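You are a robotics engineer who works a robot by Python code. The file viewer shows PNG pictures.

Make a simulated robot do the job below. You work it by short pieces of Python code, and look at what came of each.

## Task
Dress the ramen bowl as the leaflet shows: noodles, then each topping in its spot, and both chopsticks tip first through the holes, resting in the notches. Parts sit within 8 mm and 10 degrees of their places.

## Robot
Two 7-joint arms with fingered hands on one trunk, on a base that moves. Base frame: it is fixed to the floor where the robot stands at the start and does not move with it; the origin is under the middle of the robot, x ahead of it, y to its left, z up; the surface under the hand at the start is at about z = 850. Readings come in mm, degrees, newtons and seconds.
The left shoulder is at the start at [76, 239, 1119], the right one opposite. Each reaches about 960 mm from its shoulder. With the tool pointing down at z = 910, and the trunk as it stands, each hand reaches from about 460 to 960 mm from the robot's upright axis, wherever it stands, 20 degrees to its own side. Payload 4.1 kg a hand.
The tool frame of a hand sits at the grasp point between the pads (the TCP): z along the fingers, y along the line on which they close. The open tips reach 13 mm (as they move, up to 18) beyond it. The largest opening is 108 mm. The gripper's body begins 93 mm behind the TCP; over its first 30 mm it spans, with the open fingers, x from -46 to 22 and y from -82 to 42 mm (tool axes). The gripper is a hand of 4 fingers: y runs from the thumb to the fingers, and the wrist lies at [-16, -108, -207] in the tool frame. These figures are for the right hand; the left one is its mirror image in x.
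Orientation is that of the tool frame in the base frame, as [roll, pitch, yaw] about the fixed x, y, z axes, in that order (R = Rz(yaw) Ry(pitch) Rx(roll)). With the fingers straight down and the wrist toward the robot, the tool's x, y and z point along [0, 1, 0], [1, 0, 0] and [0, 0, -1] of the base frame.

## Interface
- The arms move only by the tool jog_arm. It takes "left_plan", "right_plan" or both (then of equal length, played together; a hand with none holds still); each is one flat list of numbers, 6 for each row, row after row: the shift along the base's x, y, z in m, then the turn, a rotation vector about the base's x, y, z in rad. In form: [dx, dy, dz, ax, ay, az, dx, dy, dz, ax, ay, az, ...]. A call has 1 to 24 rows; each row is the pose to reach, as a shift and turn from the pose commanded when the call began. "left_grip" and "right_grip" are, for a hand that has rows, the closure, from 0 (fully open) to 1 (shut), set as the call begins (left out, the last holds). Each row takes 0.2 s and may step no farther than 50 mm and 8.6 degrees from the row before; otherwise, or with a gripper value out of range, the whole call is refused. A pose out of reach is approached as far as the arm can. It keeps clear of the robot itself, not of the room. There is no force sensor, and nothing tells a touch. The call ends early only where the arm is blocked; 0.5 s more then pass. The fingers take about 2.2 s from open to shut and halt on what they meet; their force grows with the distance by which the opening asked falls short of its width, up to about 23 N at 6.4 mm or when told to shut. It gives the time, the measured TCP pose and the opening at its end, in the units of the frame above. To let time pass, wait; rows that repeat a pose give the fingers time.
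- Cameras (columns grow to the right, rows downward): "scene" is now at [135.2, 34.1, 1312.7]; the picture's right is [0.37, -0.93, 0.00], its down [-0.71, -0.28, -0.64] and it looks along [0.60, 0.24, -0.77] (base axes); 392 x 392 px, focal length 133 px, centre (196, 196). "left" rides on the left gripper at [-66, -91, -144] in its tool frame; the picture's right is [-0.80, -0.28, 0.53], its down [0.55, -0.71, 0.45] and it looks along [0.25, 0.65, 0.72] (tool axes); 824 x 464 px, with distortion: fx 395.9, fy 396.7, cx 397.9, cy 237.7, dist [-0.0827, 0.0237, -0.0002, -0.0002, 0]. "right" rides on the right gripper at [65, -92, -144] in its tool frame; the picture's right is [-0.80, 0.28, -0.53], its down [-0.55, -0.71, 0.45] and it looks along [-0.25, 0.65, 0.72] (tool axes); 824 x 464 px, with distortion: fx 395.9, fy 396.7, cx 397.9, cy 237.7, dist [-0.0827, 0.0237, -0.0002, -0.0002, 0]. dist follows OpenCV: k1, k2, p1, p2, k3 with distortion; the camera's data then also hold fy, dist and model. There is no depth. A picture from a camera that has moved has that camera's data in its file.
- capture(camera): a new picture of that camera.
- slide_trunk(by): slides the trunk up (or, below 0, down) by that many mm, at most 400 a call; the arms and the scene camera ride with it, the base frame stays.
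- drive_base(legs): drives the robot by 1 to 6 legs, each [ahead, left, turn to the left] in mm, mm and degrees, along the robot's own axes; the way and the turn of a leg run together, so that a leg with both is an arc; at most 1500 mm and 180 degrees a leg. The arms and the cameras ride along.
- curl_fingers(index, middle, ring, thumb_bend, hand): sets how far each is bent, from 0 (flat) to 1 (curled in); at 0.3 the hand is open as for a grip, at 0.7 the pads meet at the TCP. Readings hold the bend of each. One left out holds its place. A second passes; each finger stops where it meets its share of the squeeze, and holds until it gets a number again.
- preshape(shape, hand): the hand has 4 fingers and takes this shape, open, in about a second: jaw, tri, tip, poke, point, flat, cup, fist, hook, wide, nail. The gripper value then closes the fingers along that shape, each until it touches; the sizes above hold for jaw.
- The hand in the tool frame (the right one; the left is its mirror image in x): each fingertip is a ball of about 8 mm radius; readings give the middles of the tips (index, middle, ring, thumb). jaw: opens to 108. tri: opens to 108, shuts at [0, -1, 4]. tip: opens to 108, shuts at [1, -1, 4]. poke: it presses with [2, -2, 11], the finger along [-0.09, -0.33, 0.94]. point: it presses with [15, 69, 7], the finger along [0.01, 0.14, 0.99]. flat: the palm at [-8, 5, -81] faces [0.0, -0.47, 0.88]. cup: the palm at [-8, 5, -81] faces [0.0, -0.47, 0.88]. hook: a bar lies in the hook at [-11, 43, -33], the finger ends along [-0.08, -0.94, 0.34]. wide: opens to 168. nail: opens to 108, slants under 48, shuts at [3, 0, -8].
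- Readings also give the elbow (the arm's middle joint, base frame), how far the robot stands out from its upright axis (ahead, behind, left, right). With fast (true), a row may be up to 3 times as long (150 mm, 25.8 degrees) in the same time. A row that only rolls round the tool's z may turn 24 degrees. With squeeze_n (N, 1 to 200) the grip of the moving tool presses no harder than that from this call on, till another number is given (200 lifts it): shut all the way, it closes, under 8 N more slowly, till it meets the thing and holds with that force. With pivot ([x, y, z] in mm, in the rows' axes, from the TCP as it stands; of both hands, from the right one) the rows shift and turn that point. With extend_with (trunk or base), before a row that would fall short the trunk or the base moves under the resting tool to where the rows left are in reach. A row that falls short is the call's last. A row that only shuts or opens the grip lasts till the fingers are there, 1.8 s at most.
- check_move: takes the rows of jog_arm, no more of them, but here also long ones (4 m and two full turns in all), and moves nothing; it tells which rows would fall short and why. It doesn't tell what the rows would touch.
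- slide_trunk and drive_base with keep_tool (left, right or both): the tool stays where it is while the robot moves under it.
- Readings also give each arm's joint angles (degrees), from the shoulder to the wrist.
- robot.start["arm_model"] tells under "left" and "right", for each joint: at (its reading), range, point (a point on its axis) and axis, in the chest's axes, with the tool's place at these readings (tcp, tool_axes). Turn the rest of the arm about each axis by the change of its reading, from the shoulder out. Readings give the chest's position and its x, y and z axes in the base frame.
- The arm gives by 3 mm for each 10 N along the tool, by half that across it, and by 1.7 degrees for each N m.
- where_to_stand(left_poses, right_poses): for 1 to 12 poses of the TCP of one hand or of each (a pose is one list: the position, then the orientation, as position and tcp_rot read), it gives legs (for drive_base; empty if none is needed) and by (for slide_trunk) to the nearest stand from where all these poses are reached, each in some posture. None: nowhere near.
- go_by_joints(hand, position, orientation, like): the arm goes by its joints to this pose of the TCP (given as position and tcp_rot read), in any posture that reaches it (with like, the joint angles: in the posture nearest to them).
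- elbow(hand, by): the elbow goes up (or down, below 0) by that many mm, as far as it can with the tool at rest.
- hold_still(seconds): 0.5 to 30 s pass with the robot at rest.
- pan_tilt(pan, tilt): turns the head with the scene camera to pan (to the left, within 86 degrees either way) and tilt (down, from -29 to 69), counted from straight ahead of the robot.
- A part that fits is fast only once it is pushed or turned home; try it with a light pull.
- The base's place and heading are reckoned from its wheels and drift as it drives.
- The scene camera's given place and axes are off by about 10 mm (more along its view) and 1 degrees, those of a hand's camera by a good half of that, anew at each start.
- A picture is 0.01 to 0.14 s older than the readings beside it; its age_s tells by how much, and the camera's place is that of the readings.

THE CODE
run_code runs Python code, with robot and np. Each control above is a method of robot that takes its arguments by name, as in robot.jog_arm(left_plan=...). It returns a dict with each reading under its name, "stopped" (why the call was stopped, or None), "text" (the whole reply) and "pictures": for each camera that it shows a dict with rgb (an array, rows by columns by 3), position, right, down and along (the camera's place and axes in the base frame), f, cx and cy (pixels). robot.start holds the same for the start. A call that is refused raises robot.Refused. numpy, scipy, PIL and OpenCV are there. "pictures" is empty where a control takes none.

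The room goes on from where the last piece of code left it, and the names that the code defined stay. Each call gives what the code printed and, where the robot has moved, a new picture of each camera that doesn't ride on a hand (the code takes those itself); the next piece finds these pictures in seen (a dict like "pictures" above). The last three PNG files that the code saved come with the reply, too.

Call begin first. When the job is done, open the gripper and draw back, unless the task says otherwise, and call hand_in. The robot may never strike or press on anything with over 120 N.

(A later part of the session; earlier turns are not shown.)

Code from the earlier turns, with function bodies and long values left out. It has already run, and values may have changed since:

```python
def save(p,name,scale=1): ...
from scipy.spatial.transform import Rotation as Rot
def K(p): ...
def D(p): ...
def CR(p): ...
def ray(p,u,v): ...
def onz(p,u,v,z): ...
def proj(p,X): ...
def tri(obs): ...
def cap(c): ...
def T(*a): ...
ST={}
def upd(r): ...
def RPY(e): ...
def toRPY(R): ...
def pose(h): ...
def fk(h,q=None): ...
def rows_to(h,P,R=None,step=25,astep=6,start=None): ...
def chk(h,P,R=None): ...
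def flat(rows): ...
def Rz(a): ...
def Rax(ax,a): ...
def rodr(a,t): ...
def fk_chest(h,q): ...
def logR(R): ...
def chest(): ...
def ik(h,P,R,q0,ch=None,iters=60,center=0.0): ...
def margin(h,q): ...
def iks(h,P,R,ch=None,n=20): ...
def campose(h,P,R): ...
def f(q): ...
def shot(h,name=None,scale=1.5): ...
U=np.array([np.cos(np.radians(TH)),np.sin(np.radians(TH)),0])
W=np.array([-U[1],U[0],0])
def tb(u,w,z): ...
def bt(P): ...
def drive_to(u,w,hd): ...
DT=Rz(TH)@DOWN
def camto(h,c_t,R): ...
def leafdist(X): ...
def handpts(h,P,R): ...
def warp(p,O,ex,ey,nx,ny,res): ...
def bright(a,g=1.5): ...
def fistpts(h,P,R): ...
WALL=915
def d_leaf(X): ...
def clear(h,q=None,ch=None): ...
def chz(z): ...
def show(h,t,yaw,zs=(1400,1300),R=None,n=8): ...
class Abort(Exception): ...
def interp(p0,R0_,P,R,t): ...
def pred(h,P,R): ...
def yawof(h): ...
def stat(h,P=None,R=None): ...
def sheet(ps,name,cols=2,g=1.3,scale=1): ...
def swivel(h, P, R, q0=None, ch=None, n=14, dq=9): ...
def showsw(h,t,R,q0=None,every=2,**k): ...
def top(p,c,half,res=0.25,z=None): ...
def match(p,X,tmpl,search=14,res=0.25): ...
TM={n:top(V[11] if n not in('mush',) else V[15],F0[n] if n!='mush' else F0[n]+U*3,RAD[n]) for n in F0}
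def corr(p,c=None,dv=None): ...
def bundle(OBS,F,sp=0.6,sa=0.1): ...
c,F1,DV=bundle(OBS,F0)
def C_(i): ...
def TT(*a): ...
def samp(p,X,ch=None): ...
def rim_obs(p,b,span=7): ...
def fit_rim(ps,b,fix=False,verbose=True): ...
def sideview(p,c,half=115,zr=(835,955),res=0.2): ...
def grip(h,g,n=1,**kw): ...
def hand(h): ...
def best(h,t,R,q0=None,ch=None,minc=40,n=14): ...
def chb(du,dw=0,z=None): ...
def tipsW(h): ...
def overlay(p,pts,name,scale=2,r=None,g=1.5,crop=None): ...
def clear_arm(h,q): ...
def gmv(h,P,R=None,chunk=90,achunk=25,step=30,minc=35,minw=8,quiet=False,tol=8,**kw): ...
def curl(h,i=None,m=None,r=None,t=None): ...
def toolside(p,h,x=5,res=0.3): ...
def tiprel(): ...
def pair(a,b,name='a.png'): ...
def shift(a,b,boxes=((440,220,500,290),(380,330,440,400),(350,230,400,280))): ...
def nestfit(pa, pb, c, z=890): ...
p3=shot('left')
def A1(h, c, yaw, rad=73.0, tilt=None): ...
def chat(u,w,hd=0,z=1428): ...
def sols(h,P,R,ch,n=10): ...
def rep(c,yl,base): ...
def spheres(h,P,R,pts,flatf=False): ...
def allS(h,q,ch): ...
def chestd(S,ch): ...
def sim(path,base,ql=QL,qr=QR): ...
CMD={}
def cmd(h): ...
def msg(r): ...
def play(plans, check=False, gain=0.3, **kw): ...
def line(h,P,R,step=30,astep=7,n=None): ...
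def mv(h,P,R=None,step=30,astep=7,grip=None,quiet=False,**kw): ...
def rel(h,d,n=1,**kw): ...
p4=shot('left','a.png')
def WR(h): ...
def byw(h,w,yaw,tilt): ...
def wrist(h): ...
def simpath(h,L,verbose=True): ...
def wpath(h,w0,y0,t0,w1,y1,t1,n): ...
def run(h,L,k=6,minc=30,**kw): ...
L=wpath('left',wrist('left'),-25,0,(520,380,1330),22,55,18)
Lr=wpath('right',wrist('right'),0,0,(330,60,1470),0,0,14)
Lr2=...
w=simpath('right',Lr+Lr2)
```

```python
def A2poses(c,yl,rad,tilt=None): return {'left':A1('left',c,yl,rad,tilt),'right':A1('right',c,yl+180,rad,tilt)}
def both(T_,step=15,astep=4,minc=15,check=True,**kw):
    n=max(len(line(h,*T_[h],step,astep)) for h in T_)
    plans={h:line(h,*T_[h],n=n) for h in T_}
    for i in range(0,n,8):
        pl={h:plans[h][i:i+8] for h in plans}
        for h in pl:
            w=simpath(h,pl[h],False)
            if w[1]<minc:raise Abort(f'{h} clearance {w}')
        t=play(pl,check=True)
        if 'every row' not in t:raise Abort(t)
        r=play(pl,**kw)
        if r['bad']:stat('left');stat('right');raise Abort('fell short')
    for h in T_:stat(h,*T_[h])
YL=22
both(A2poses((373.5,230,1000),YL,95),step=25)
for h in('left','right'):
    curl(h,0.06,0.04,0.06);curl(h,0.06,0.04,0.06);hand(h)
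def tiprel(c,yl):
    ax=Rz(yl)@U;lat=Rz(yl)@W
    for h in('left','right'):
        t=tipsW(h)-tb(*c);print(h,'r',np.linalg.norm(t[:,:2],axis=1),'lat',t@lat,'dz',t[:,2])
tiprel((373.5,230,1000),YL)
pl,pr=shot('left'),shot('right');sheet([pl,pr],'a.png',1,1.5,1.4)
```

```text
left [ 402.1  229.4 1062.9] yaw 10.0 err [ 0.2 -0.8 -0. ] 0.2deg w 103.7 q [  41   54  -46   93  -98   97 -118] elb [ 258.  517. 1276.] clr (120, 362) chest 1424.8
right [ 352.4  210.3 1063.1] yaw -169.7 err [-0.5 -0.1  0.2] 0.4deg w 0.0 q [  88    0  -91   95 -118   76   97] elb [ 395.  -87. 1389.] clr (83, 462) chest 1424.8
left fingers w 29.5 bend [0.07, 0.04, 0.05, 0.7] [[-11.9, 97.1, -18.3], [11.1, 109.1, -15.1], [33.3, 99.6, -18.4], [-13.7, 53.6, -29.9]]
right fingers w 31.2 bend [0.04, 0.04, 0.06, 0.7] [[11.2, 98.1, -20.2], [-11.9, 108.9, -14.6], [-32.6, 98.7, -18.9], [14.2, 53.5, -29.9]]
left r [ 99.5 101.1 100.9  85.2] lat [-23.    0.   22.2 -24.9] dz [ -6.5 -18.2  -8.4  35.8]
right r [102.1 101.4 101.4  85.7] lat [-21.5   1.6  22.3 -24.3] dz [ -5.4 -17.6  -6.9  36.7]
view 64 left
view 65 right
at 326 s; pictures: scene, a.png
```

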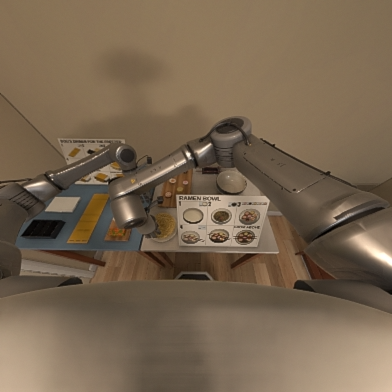

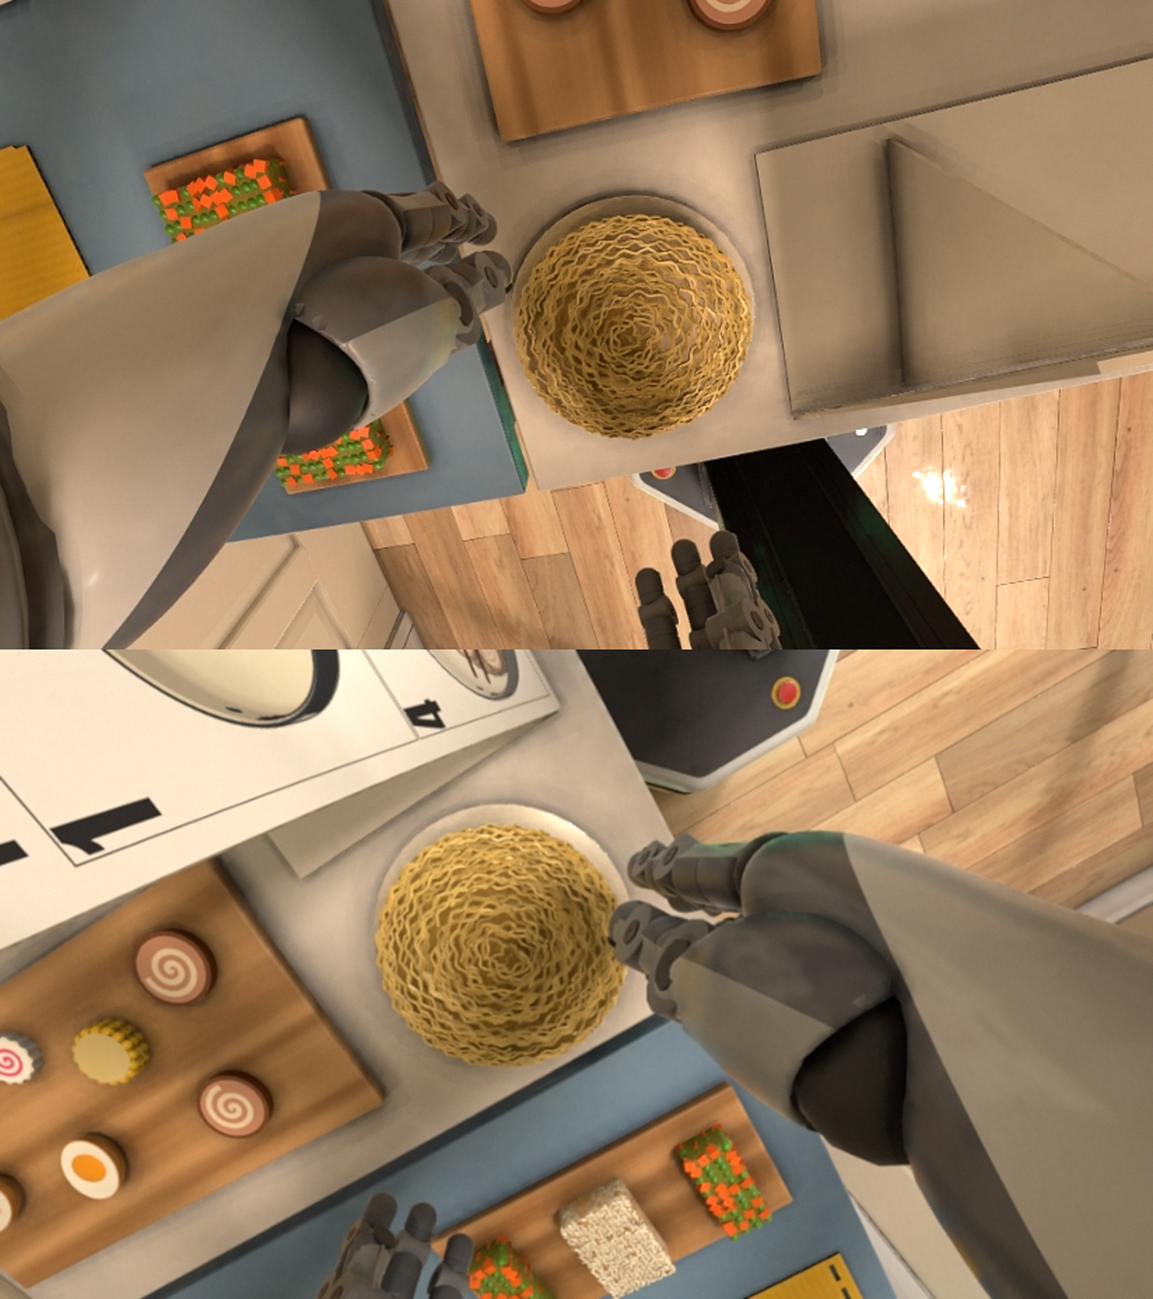

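```python
print(bt(tri([(corr(pl),795/1.4,415/1.4),(corr(pr),558/1.4,(712-650)/1.4)])[0]))
o,d=ray(corr(pr),1,(945-650)/1.4);o,d=bt(o),bt(d);print('left edge pt',o+d*(94-o[1])/d[1])
WP=[((373.5,196,930),22),((373.5,196,887),22),((373.5,196,920),22),((373.5,235,970),22),((480,255,1000),22),((580,230,1010),45),((620,100,1010),85)]
print(play({h:[A2poses(c,y,70)[h] for c,y in WP] for h in('left','right')},check=True))
NCt=(373.5,196,887)
both(A2poses((373.5,196,930),YL,88))
both(A2poses(NCt,YL,85),step=8)
tiprel(NCt,YL)
pl0,pr0=shot('left'),shot('right');sheet([pl0,pr0],'a.png',1,1.5,1.4)
```

```text
[273.4  94.4 855.9]
left edge pt [ 410.1   94.  1113.5]
every row is in reach
left [396.  193.6 993. ] yaw 10.1 err [0.5 0.  0.1] 0.1deg w 29.5 q [  39   47  -50   89 -104   92 -118] elb [ 259.  489. 1236.] clr (53, 369) chest 1424.5
right [359.1 178.5 993.6] yaw -169.8 err [-0.4 -0.5  0.7] 0.4deg w 31.2 q [  82    1  -98   94 -124   70   98] elb [ 394. -109. 1349.] clr (34, 463) chest 1424.5
left [392.4 192.3 948.6] yaw 10.1 err [-0.3 -0.2 -1.3] 0.1deg w 29.5 q [  37   45  -52   85 -107   88 -120] elb [ 254.  478. 1215.] clr (46, 373) chest 1424.5
right [361.7 181.  950.1] yaw -169.8 err [-0.5  0.9  0.2] 0.4deg w 31.2 q [  78    0 -101   90 -128   67   96] elb [ 380. -105. 1322.] clr (30, 472) chest 1424.5
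left r [89.7 91.2 91.3 75.4] lat [-22.6   0.4  22.6 -24.3] dz [ -7.3 -19.   -9.3  34.9]
right r [91.5 90.8 91.5 75.5] lat [-21.    2.1  22.8 -24. ] dz [ -5.9 -18.   -7.1  36.2]
view 66 left
view 67 right
at 329 s; pictures: scene, a.png
```

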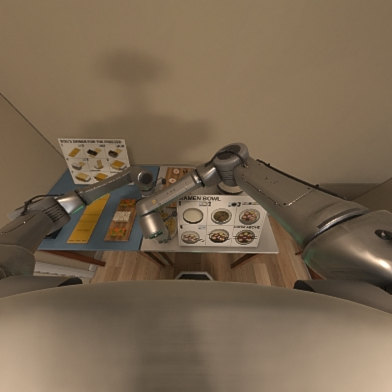

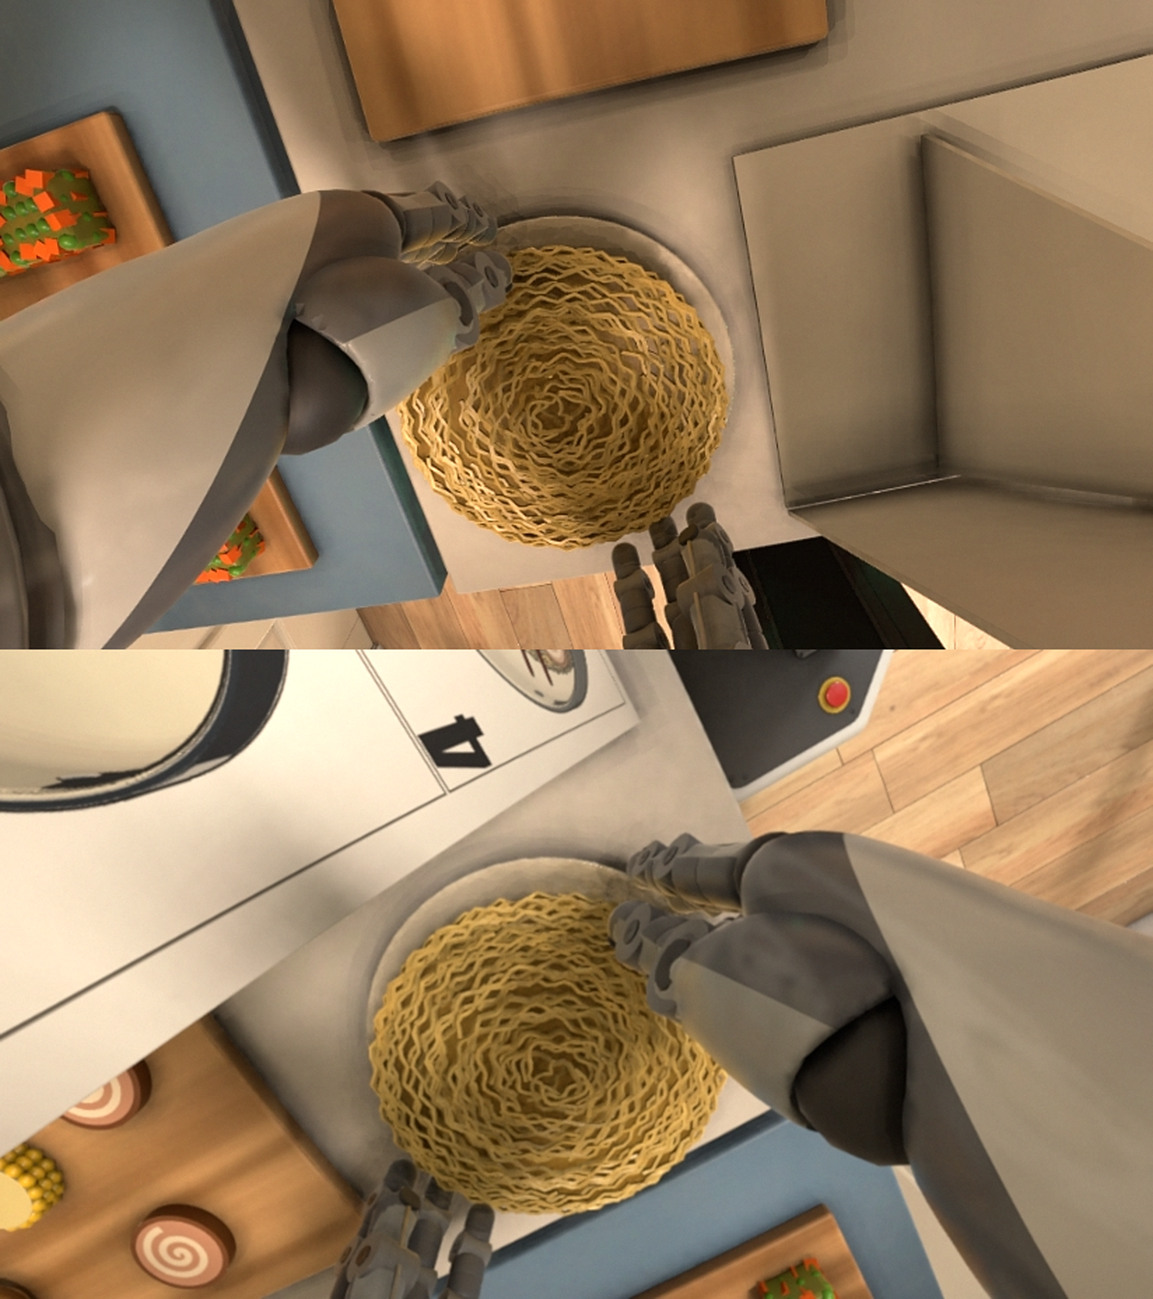

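```python
for rad in(76,73,70):
    both(A2poses(NCt,YL,rad),step=3);tiprel(NCt,YL);hand('left');hand('right')
pl1,pr1=shot('left'),shot('right');sheet([pl1,pr1],'a.png',1,1.5,1.4)
```

```text
left [384.7 189.8 949.9] yaw 10.0 err [ 0.4  0.8 -0. ] 0.3deg w 29.5 q [  36   45  -52   87 -107   88 -119] elb [ 250.  483. 1214.] clr (40, 381) chest 1424.5
right [370.9 183.6 949.5] yaw -169.8 err [ 0.4  0.1 -0.4] 0.5deg w 31.3 q [  78    0 -101   88 -127   66   95] elb [ 380. -105. 1322.] clr (35, 472) chest 1424.5
left r [82.  83.3 83.8 67.7] lat [-22.2   0.8  23.  -23.9] dz [ -5.9 -17.6  -7.9  36.4]
right r [82.5 81.3 82.1 66.9] lat [-22.    1.1  21.8 -25.1] dz [ -6.6 -18.5  -7.6  35.6]
left fingers w 29.5 bend [0.06, 0.04, 0.05, 0.7] [[-11.9, 97.1, -18.3], [11.1, 109.1, -15.1], [33.3, 99.6, -18.4], [-13.7, 53.6, -29.9]]
right fingers w 31.3 bend [0.04, 0.04, 0.06, 0.7] [[11.2, 98.1, -20.2], [-11.9, 108.9, -14.6], [-32.6, 98.7, -18.9], [14.2, 53.5, -29.9]]
left [380.6 187.9 949.2] yaw 10.0 err [-0.9 -0.  -0.7] 0.3deg w 32.2 q [  36   45  -52   87 -107   88 -119] elb [ 249.  481. 1217.] clr (36, 384) chest 1424.5
right [372.1 183.1 950.3] yaw -170.0 err [-1.2 -1.6  0.4] 0.2deg w 32.8 q [  78    0 -101   87 -127   66   94] elb [ 380. -105. 1322.] clr (35, 472) chest 1424.5
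left r [83.9 78.8 79.5 63.6] lat [-23.5   0.5  22.7 -24.1] dz [ -7.6 -18.3  -8.6  35.7]
right r [85.3 80.7 79.7 66.5] lat [-23.4   0.7  23.1 -25.6] dz [ -6.1 -17.4  -5.6  36.7]
left fingers w 32.2 bend [0.03, 0.04, 0.05, 0.31] [[-12.9, 101.5, -22.7], [11.1, 109.1, -15.1], [33.3, 99.6, -18.4], [-13.7, 53.6, -29.9]]
right fingers w 32.8 bend [0.02, 0.04, 0.07, 0.7] [[12.2, 100.4, -22.2], [-11.9, 108.9, -14.6], [-34.4, 96.8, -17.8], [14.2, 53.5, -29.9]]
left [381.7 187.9 951.2] yaw 10.5 err [3.  1.2 1.3] 0.7deg w 31.9 q [  36   46  -52   88 -108   88 -118] elb [ 248.  483. 1215.] clr (35, 386) chest 1424.5
right [375.7 185.5 949.5] yaw -169.5 err [-0.4 -0.2 -0.4] 0.6deg w 31.9 q [  78    0 -100   87 -126   66   93] elb [ 380. -105. 1322.] clr (35, 472) chest 1424.5
left r [83.2 80.5 79.8 64.9] lat [-24.2   0.4  23.5 -24.3] dz [ -4.7 -15.6  -4.6  38.1]
right r [80.  77.1 78.5 62.4] lat [-21.7   1.4  22.  -24.7] dz [ -6.2 -17.6  -6.3  36.4]
left fingers w 31.9 bend [0.03, 0.04, 0.06, 0.31] [[-13.5, 99.7, -20.7], [11.1, 109.1, -15.1], [34.2, 97.6, -18.1], [-13.7, 53.6, -29.9]]
right fingers w 31.9 bend [0.03, 0.04, 0.05, 0.7] [[11.2, 99.6, -21.1], [-11.9, 108.9, -14.6], [-32.5, 98.7, -19.8], [14.2, 53.5, -29.9]]
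view 68 left
view 69 right
at 332 s; pictures: scene, a.png
```

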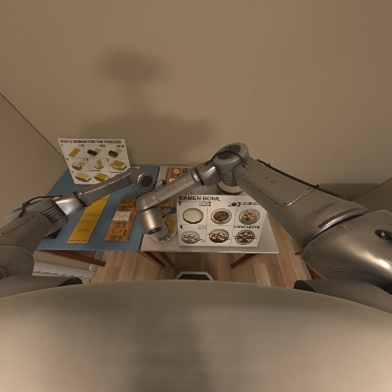

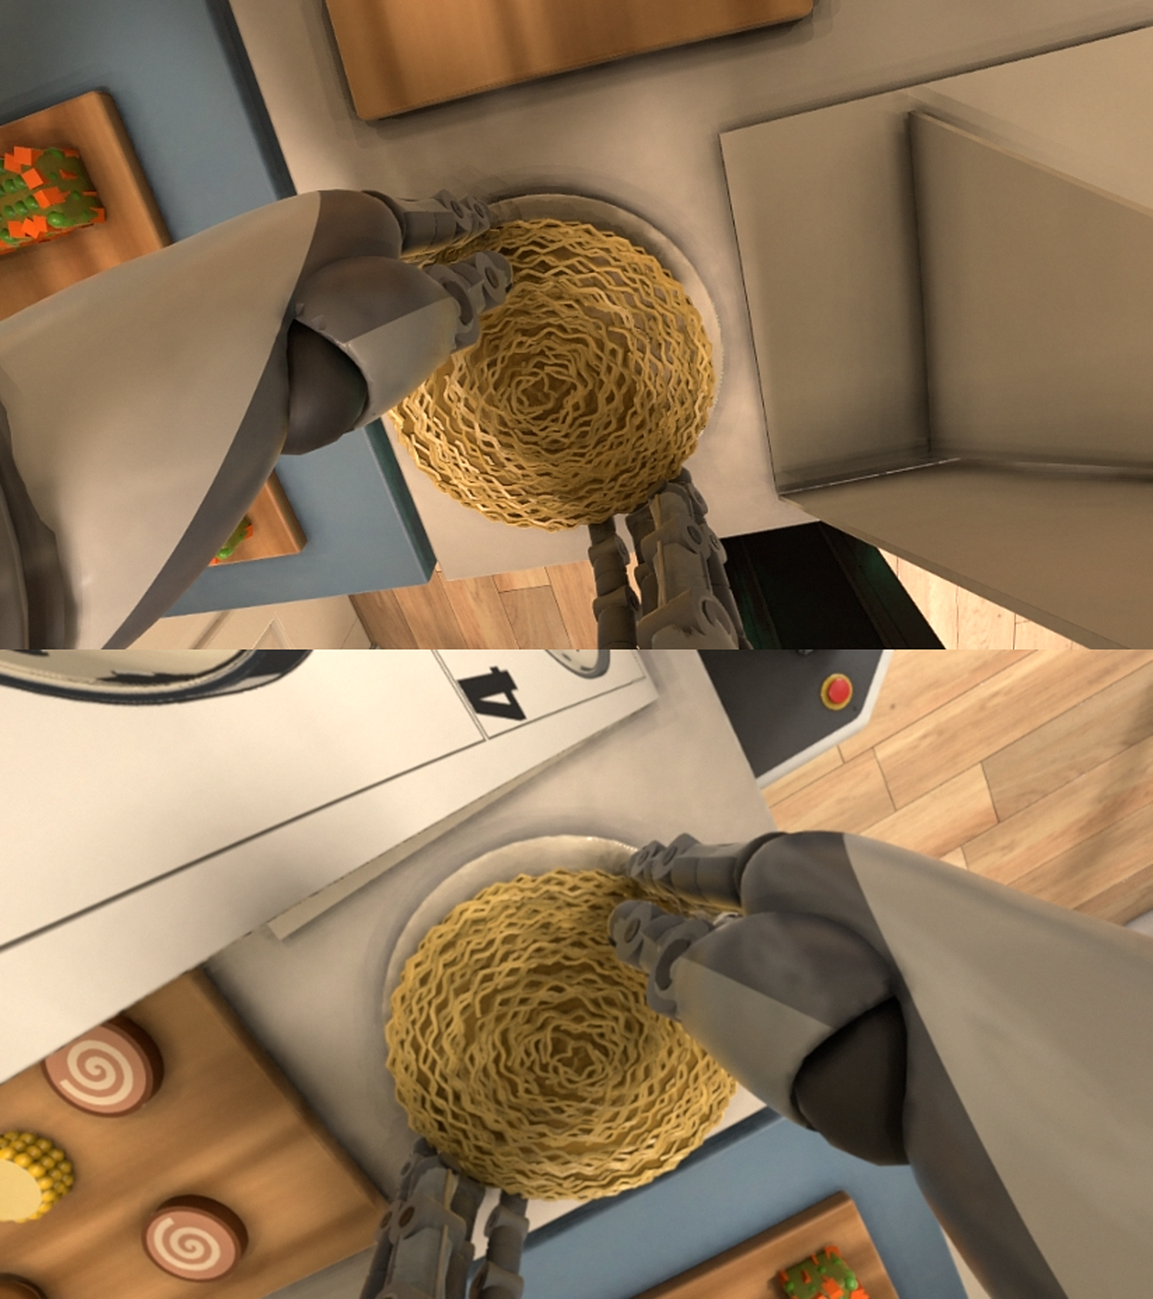

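```python
HOLD={h:A2poses(NCt,YL,70)[h] for h in('left','right')}   # nominal commanded poses
state=dict(c=np.array(NCt,float),yl=YL,rad=70.,tilt=55.)
def carry(c=None,yl=None,rad=None,tilt=None,step=10,astep=2.5,maxn=24,minc=15):
    s0=dict(state);s1=dict(c=np.array(c if c is not None else s0['c'],float),yl=s0['yl'] if yl is None else yl,rad=s0['rad'] if rad is None else rad,tilt=s0['tilt'] if tilt is None else tilt)
    n=int(max(1,np.ceil(np.linalg.norm(s1['c']-s0['c'])/step),np.ceil(abs(s1['yl']-s0['yl'])/astep),np.ceil(abs(s1['rad']-s0['rad'])/2),np.ceil(abs(s1['tilt']-s0['tilt'])/1)))
    S=[{k:s0[k]+(s1[k]-s0[k])*(i+1)/n for k in s0} for i in range(n)]
    for i in range(0,n,maxn):
        a={};base=A2poses(state['c'],state['yl'],state['rad'],state['tilt'])
        for h in('left','right'):
            L=[A2poses(s['c'],s['yl'],s['rad'],s['tilt'])[h] for s in S[i:i+maxn]]
            w=simpath(h,L,False)
            if w[1]<minc:raise Abort(f'{h} clearance {w}')
            p0,R0_=base[h];a[h+'_plan']=flat([list((P-p0)/1000)+list(logR(R@R0_.T)) for P,R in L])
        t=robot.check_move(**a)['text'].split('\n')[0]
        if 'every row' not in t:raise Abort(t)
        r=upd(robot.jog_arm(**a))
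        if msg(r):raise Abort('fell short')
        state.update(S[i:i+maxn][-1])
    report()
def report():
    T_=A2poses(state['c'],state['yl'],state['rad'],state['tilt'])
    for h in T_:stat(h,*T_[h])
    tiprel(state['c'],state['yl'])
for h in('left','right'):
    curl(h,0.13,0.11,0.13);hand(h)
report()
pl1=shot('left')
carry((373.5,196,897),step=3)
pl2,pr2=shot('left'),shot('right');sheet([pl2,pr2],'a.png',1,1.5,1.4)
BX=((340,230,400,290),(420,230,480,290),(370,300,430,350))
print(shift(pl1,pl2,BX));nestfit(pl0,pl2,(373,196))
```

```text
left fingers w 28.0 bend [0.07, 0.12, 0.12, 0.31] [[-10.9, 94.0, -16.6], [12.5, 96.2, -6.6], [29.3, 89.8, -11.8], [-13.7, 53.6, -29.9]]
right fingers w 30.8 bend [0.05, 0.08, 0.08, 0.31] [[12.0, 98.7, -19.0], [-11.1, 103.3, -8.9], [-31.8, 95.0, -15.1], [14.6, 53.0, -30.1]]
left [384.  187.8 951.4] yaw 10.7 err [5.3 1.  1.5] 1.3deg w 28.4 q [  36   46  -52   88 -108   88 -118] elb [ 249.  483. 1216.] clr (36, 385) chest 1424.5
right [371.3 185.9 949.6] yaw -168.7 err [-4.8  0.1 -0.3] 1.5deg w 30.8 q [  78    0 -100   87 -125   66   93] elb [ 380. -105. 1322.] clr (34, 472) chest 1424.5
left r [79.  69.6 70.5 67.4] lat [-22.9  -1.   16.3 -25.3] dz [ -2.6 -10.5  -0.   39. ]
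right r [82.3 74.4 78.  65.8] lat [-21.    2.2  22.9 -23.5] dz [ -5.6 -15.2  -4.8  37.8]
view 70 left
left [384.2 187.5 960.4] yaw 10.8 err [5.5 0.7 0.5] 1.3deg w 28.7 q [  36   46  -52   89 -107   89 -117] elb [ 248.  486. 1220.] clr (35, 385) chest 1424.5
right [370.2 185.5 959.3] yaw -168.7 err [-5.9 -0.2 -0.6] 1.6deg w 30.0 q [  78    0 -100   88 -124   67   93] elb [ 387. -111. 1326.] clr (34, 470) chest 1424.5
left r [79.8 68.7 71.6 67.6] lat [-24.   -0.9  16.6 -25.5] dz [ -3.  -11.1  -2.8  37.9]
right r [81.6 75.2 78.4 66.9] lat [-20.9   2.6  22.2 -23.3] dz [ -5.  -14.5  -3.9  37.7]
view 71 left
view 72 right
[(-1.0, -1.5, 0.92), (-1.25, -1.5, 0.94), (-1.5, -1.0, 0.95)]
n 11 move(u,w,z, rot u,w,z) [ 1.3 -2.7 17.6  9.9  0.7 -2.9] rms 0.24
at 336 s; pictures: scene, a.png
```

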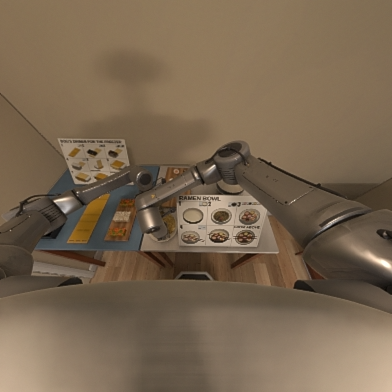

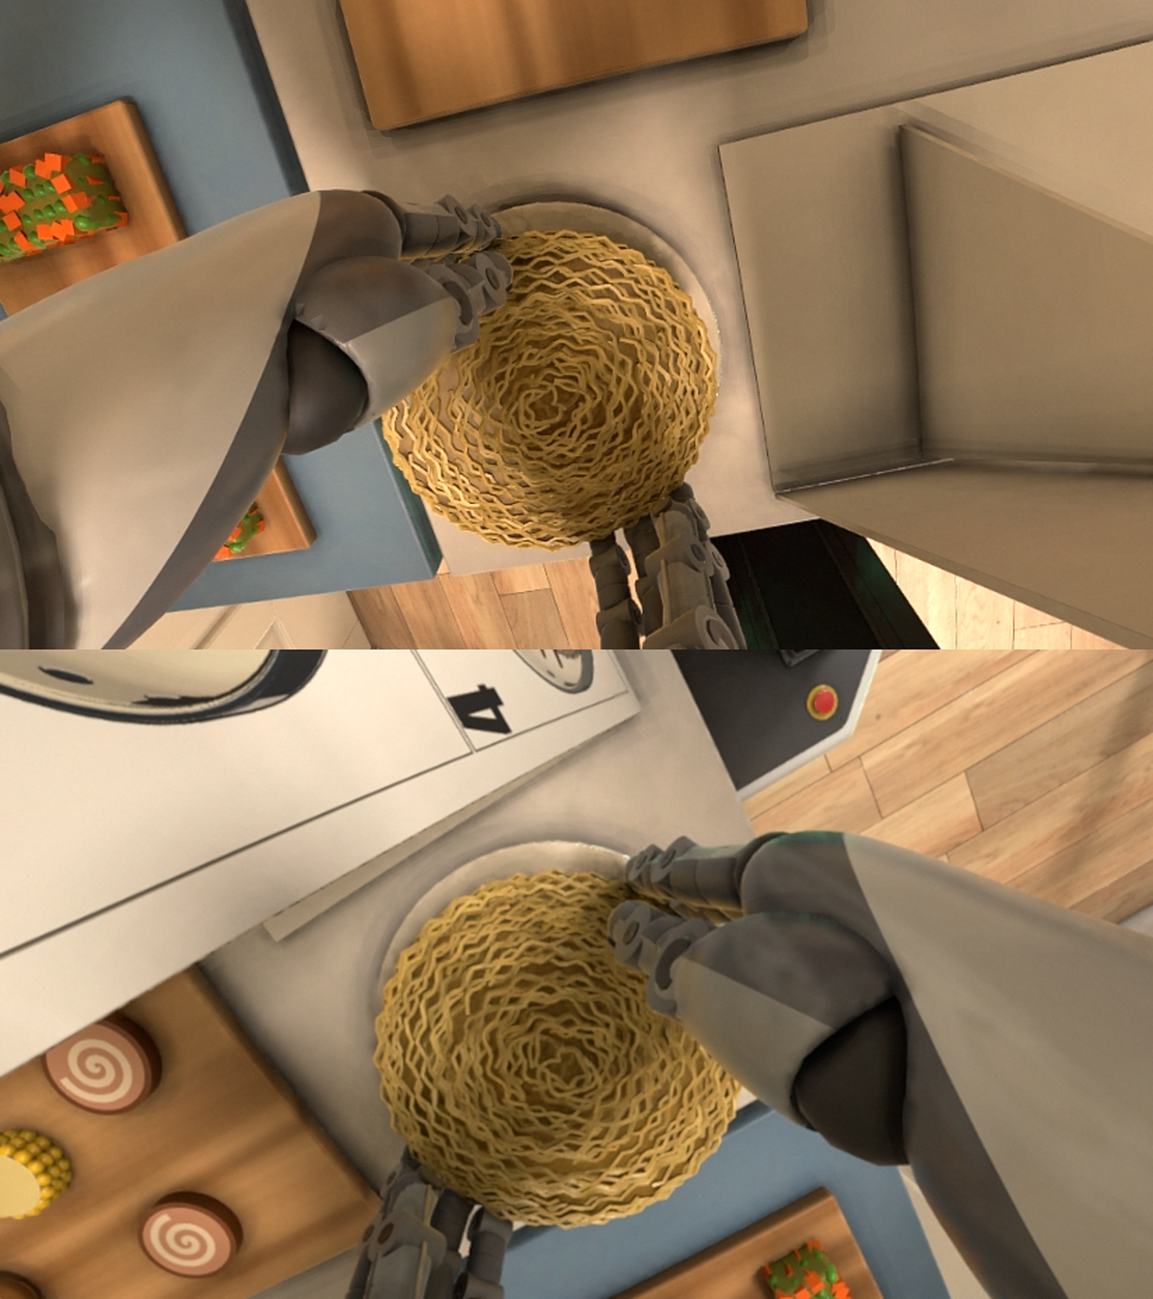

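```python
carry((373.5,196,884),step=3)
carry(rad=75)
for h in('left','right'):
    curl(h,0.06,0.04,0.06)
carry(rad=82)
for h in('left','right'):
    curl(h,0.06,0.04,0.06);hand(h)
pl3=shot('left');x=nestfit(pl0,pl3,(373,196))
pr3=shot('right');nestfit(pr0,pr3,(373,196))
sheet([pl3,pr3],'a.png',1,1.5,1.4)
```

```text
left [383.6 187.7 949. ] yaw 10.8 err [4.9 0.9 2.1] 1.3deg w 28.9 q [  36   46  -52   88 -108   88 -118] elb [ 247.  480. 1221.] clr (36, 387) chest 1425.0
right [371.5 187.6 946.1] yaw -168.7 err [-4.7  1.9 -0.8] 1.6deg w 29.9 q [  78   -1 -101   86 -125   65   93] elb [ 384. -106. 1322.] clr (36, 474) chest 1425.0
left r [79.8 68.6 71.4 67. ] lat [-24.5  -0.8  17.  -25.2] dz [-0.9 -8.4 -1.1 39.6]
right r [79.3 70.9 76.4 64.5] lat [-19.4   3.5  22.4 -21.8] dz [ -5.2 -13.7  -4.   37.5]
left [386.7 188.3 947.7] yaw 10.5 err [ 3.3 -0.4  0.8] 0.8deg w 28.2 q [  36   45  -52   86 -107   88 -119] elb [ 251.  484. 1218.] clr (40, 382) chest 1424.9
right [369.1 183.4 945.8] yaw -169.2 err [-2.4 -0.4 -1.1] 0.9deg w 28.0 q [  78    0 -101   87 -126   66   94] elb [ 381. -107. 1320.] clr (34, 474) chest 1424.9
left r [82.1 70.5 72.6 69.8] lat [-25.5  -1.6  14.9 -25.7] dz [ -4.1 -10.4  -2.1  37.7]
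right r [79.5 69.2 73.5 68.8] lat [-20.8   1.1  17.5 -24.7] dz [ -5.  -13.2  -4.1  36.5]
left [391.3 191.6 947.5] yaw 10.2 err [1.4 0.3 0.6] 0.4deg w 26.6 q [  36   45  -52   85 -107   88 -120] elb [ 249.  479. 1218.] clr (46, 376) chest 1424.9
right [364.8 180.2 946.6] yaw -169.8 err [-0.2 -1.  -0.3] 0.2deg w 26.7 q [  78   -1 -102   88 -127   66   96] elb [ 382. -104. 1320.] clr (31, 474) chest 1424.9
left r [81.7 88.4 87.5 74.2] lat [-21.9   1.5  18.3 -24.3] dz [ -4.4 -16.5  -7.1  36.7]
right r [80.2 88.2 86.8 73.2] lat [-22.4   0.2  16.6 -25.3] dz [ -4.  -18.2  -7.4  36.3]
left fingers w 31.0 bend [0.03, 0.04, 0.06, 0.31] [[-12.5, 99.5, -20.3], [12.2, 107.7, -14.6], [33.7, 97.9, -18.2], [-13.7, 53.6, -29.9]]
right fingers w 31.4 bend [0.03, 0.04, 0.06, 0.31] [[11.7, 99.5, -20.2], [-11.6, 108.8, -14.3], [-33.2, 99.4, -18.5], [14.0, 53.0, -29.7]]
view 73 left
n 21 move(u,w,z, rot u,w,z) [-0.6  2.8  1.9  0.1 -0.1 -3.5] rms 0.21
view 74 right
n 19 move(u,w,z, rot u,w,z) [-0.4  0.9  0.9 -0.1  0.  -3.6] rms 0.22
at 345 s; pictures: scene, a.png
```

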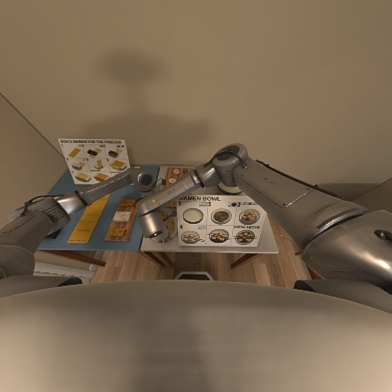

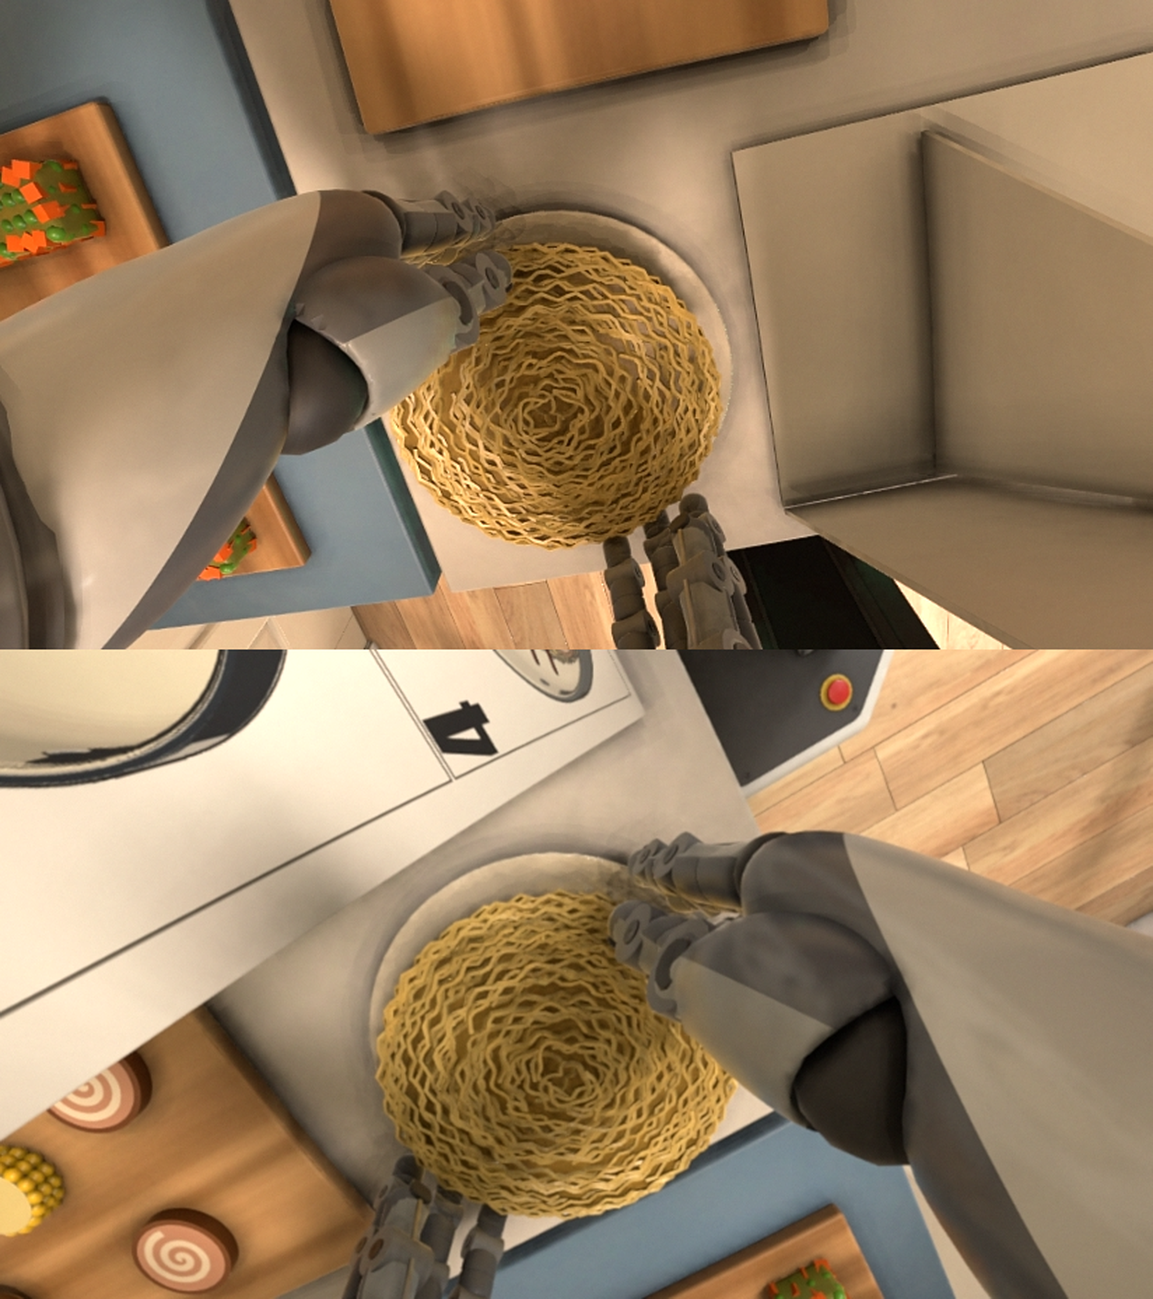

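```python
carry((373,198,886.5))
carry(rad=74);carry(rad=68.5)
hand('left');hand('right')
pl1=shot('left');nestfit(pl3,pl1,(373,198))
carry((373,198,902),step=3)
pl2,pr2=shot('left'),shot('right');sheet([pl2,pr2],'a.png',1,1.5,1.4)
print(shift(pl1,pl2,BX));nestfit(pl3,pl2,(373,198))
```

```text
left [389.2 192.9 948.1] yaw 10.2 err [-0.2 -0.4 -1.3] 0.4deg w 31.0 q [  36   45  -52   85 -106   88 -120] elb [ 252.  482. 1218.] clr (47, 376) chest 1424.9
right [366.3 184.9 948.9] yaw -169.8 err [ 1.8  1.7 -0.5] 0.0deg w 31.4 q [  78   -1 -101   88 -127   67   96] elb [ 382. -103. 1322.] clr (34, 475) chest 1424.9
left r [89.8 86.6 87.  72.6] lat [-23.2   1.5  23.  -24.3] dz [ -8.3 -18.4  -8.4  34.8]
right r [87.4 85.2 86.5 69.9] lat [-21.3   2.   23.6 -23.6] dz [ -7.5 -18.5  -8.4  36. ]
left [382.  190.5 949.7] yaw 10.1 err [0.1 0.2 0.3] 0.3deg w 31.4 q [  36   46  -52   87 -106   88 -119] elb [ 244.  484. 1220.] clr (40, 383) chest 1424.9
right [372.3 186.7 948.8] yaw -169.7 err [ 0.4  0.4 -0.6] 0.1deg w 31.5 q [  78   -1 -101   87 -126   66   95] elb [ 382. -106. 1322.] clr (36, 474) chest 1424.9
left r [82.4 79.1 79.9 65.3] lat [-22.9   1.8  23.3 -24. ] dz [ -6.7 -16.8  -6.8  36.4]
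right r [81.5 79.  80.4 64.4] lat [-22.1   1.2  22.8 -24.3] dz [ -7.6 -18.6  -8.5  35.9]
left [378.5 189.  950.1] yaw 10.3 err [1.6 0.8 0.7] 0.3deg w 30.8 q [  36   46  -52   88 -107   88 -118] elb [ 246.  484. 1220.] clr (36, 388) chest 1424.9
right [375.6 188.6 949.4] yaw -169.3 err [-1.4  0.3 -0. ] 0.5deg w 34.5 q [  78   -1 -101   86 -126   66   93] elb [ 382. -106. 1322.] clr (38, 474) chest 1424.9
left r [79.5 76.  76.2 61.9] lat [-23.5   0.6  22.6 -24. ] dz [ -5.4 -16.8  -6.9  37.1]
right r [83.3 78.8 79.5 61.1] lat [-23.4   1.7  24.1 -23.9] dz [ -6.8 -17.1  -6.1  36.3]
left fingers w 30.8 bend [0.04, 0.04, 0.05, 0.7] [[-13.1, 99.2, -20.8], [11.0, 108.5, -14.4], [33.0, 98.5, -17.6], [-13.7, 53.6, -29.9]]
right fingers w 34.5 bend [0.0, 0.03, 0.04, 0.7] [[13.5, 102.6, -23.7], [-11.6, 110.2, -16.8], [-34.0, 99.5, -20.7], [14.1, 53.7, -29.5]]
view 75 left
n 19 move(u,w,z, rot u,w,z) [-3.3 -1.  -0.6  0.3 -0.5 -1. ] rms 0.12
left [377.  189.2 966.4] yaw 10.3 err [0.1 1.  1.5] 0.3deg w 33.5 q [  36   46  -51   90 -106   90 -117] elb [ 244.  491. 1220.] clr (34, 387) chest 1424.3
right [377.4 188.6 964.3] yaw -169.3 err [ 0.3  0.3 -0.6] 0.5deg w 35.9 q [  79    0 -100   88 -125   67   93] elb [ 389. -107. 1333.] clr (38, 468) chest 1424.3
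left r [81.9 73.5 74.6 60.4] lat [-21.4   0.9  23.2 -23.2] dz [ -4.9 -15.6  -5.8  37.9]
right r [85.4 78.8 81.4 59.9] lat [-23.2  -0.7  20.4 -24.6] dz [ -5.8 -18.4  -8.5  35.7]
view 76 left
view 77 right
[(7.75, -11.5, 0.74), (2.25, -14.25, 0.6), (4.5, -9.0, 0.59)]
n 11 move(u,w,z, rot u,w,z) [ 1.1 -5.1  8.1 15.4  5.7 -2.7] rms 0.18
at 350 s; pictures: scene, a.png
```

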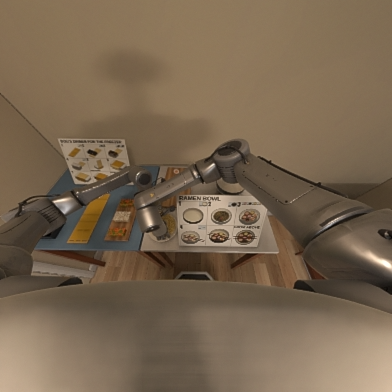

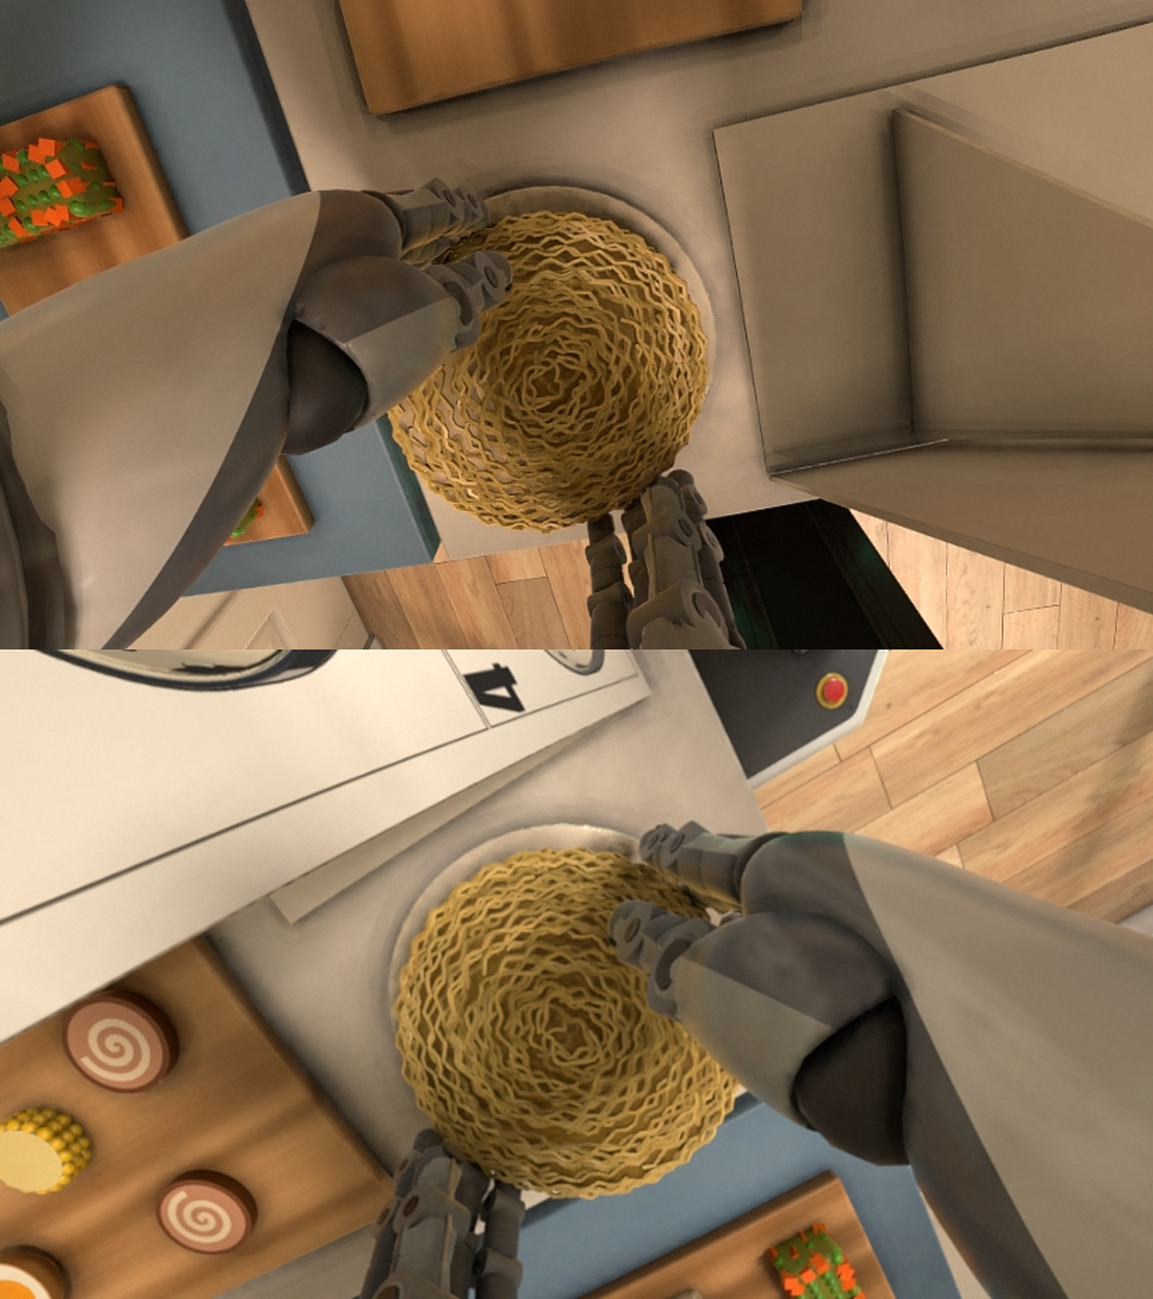

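```python
carry((373,198,886),step=3)
carry(rad=78)
pl4=shot('left');x=nestfit(pl3,pl4,(373,198))
carry((373+x[0],198+x[1],886))
carry(rad=72)
for b in[(0.09,0.06,0.07),(0.13,0.08,0.09),(0.17,0.10,0.10)]:
    for h in('left','right'):curl(h,*b)
    hand('left');hand('right');report()
    pl1=shot('left');nestfit(pl3,pl1,(373,198))
```

```text
left [375.3 188.3 950. ] yaw 10.2 err [-1.5  0.1  1.1] 0.5deg w 33.8 q [  35   46  -52   88 -107   88 -118] elb [ 245.  484. 1213.] clr (37, 387) chest 1424.4
right [377.2 188.5 949.7] yaw -169.7 err [0.1 0.2 0.8] 0.2deg w 38.0 q [  78   -1 -101   86 -126   66   93] elb [ 384. -106. 1321.] clr (38, 473) chest 1424.4
left r [83.9 73.1 72.4 58.5] lat [-23.7   1.4  24.  -23.2] dz [ -4.9 -16.6  -5.7  37.1]
right r [87.6 74.1 74.5 60. ] lat [-23.4   3.6  22.4 -24.4] dz [ -7.  -15.5  -5.8  36.8]
left [385.8 191.2 948.9] yaw 10.1 err [ 0.1 -0.6 -0. ] 0.4deg w 33.8 q [  36   45  -52   86 -107   88 -120] elb [ 249.  480. 1217.] clr (44, 377) chest 1424.4
right [368.6 185.6 949.6] yaw -169.8 err [0.4 0.9 0.7] 0.0deg w 39.9 q [  78   -1 -101   88 -127   67   95] elb [ 382. -107. 1318.] clr (36, 472) chest 1424.4
left r [94.7 83.9 82.3 69. ] lat [-25.1  -0.2  22.6 -24.6] dz [ -6.  -18.4  -6.8  36. ]
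right r [99.7 83.1 83.1 68. ] lat [-23.    0.5  22.9 -23.9] dz [ -6.5 -17.1  -6.1  36.5]
view 78 left
Traceback (most recent call last):
  File "code74", line 4, in <module>
    pl4=shot('left');x=nestfit(pl3,pl4,(373,198))
                       ~~~~~~~^^^^^^^^^^^^^^^^^^^
  File "code61", line 14, in nestfit
    s=least_squares(f,np.zeros(6),loss='soft_l1',f_scale=0.5);print('n',len(Xs),'move(u,w,z, rot u,w,z)',s.x,'rms',np.sqrt(np.mean(s.fun**2)).round(2));return s.x
  File "code61", line 13, in f
    def f(x):return (proj(B,(Xs-c3)@cv2.Rodrigues(np.radians(x[3]*U+x[4]*W+x[5]*Z))[0].T+c3+tb(*x[:3]))-uvs).ravel()
                             ~~^~~
ValueError: operands could not be broadcast together with shapes (0,) (3,)
at 355 s; pictures: scene
```

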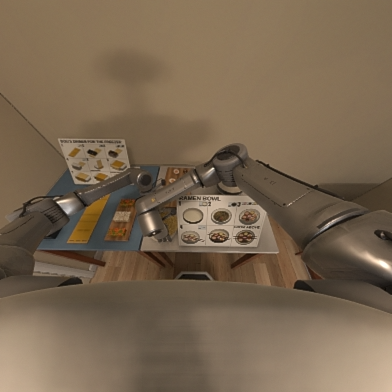

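```python
hand('left');hand('right')
pr4=shot('right')
sheet([top(corr(pl3),tb(373,198,890),105,0.3),top(corr(pl4),tb(373,198,890),105,0.3),top(corr(pr3),tb(373,198,890),105,0.3),top(corr(pr4),tb(373,198,890),105,0.3)],'a.png',2,1.4)
```

```text
left fingers w 33.8 bend [0.02, 0.04, 0.06, 0.7] [[-14.2, 103.4, -27.9], [10.8, 109.3, -14.9], [33.6, 97.1, -17.8], [-13.7, 53.6, -29.9]]
right fingers w 39.9 bend [0.0, 0.04, 0.06, 0.7] [[13.2, 108.1, -32.1], [-10.3, 108.8, -14.6], [-32.7, 97.9, -18.3], [14.1, 53.7, -29.5]]
view 79 right
at 355 s; pictures: a.png
```

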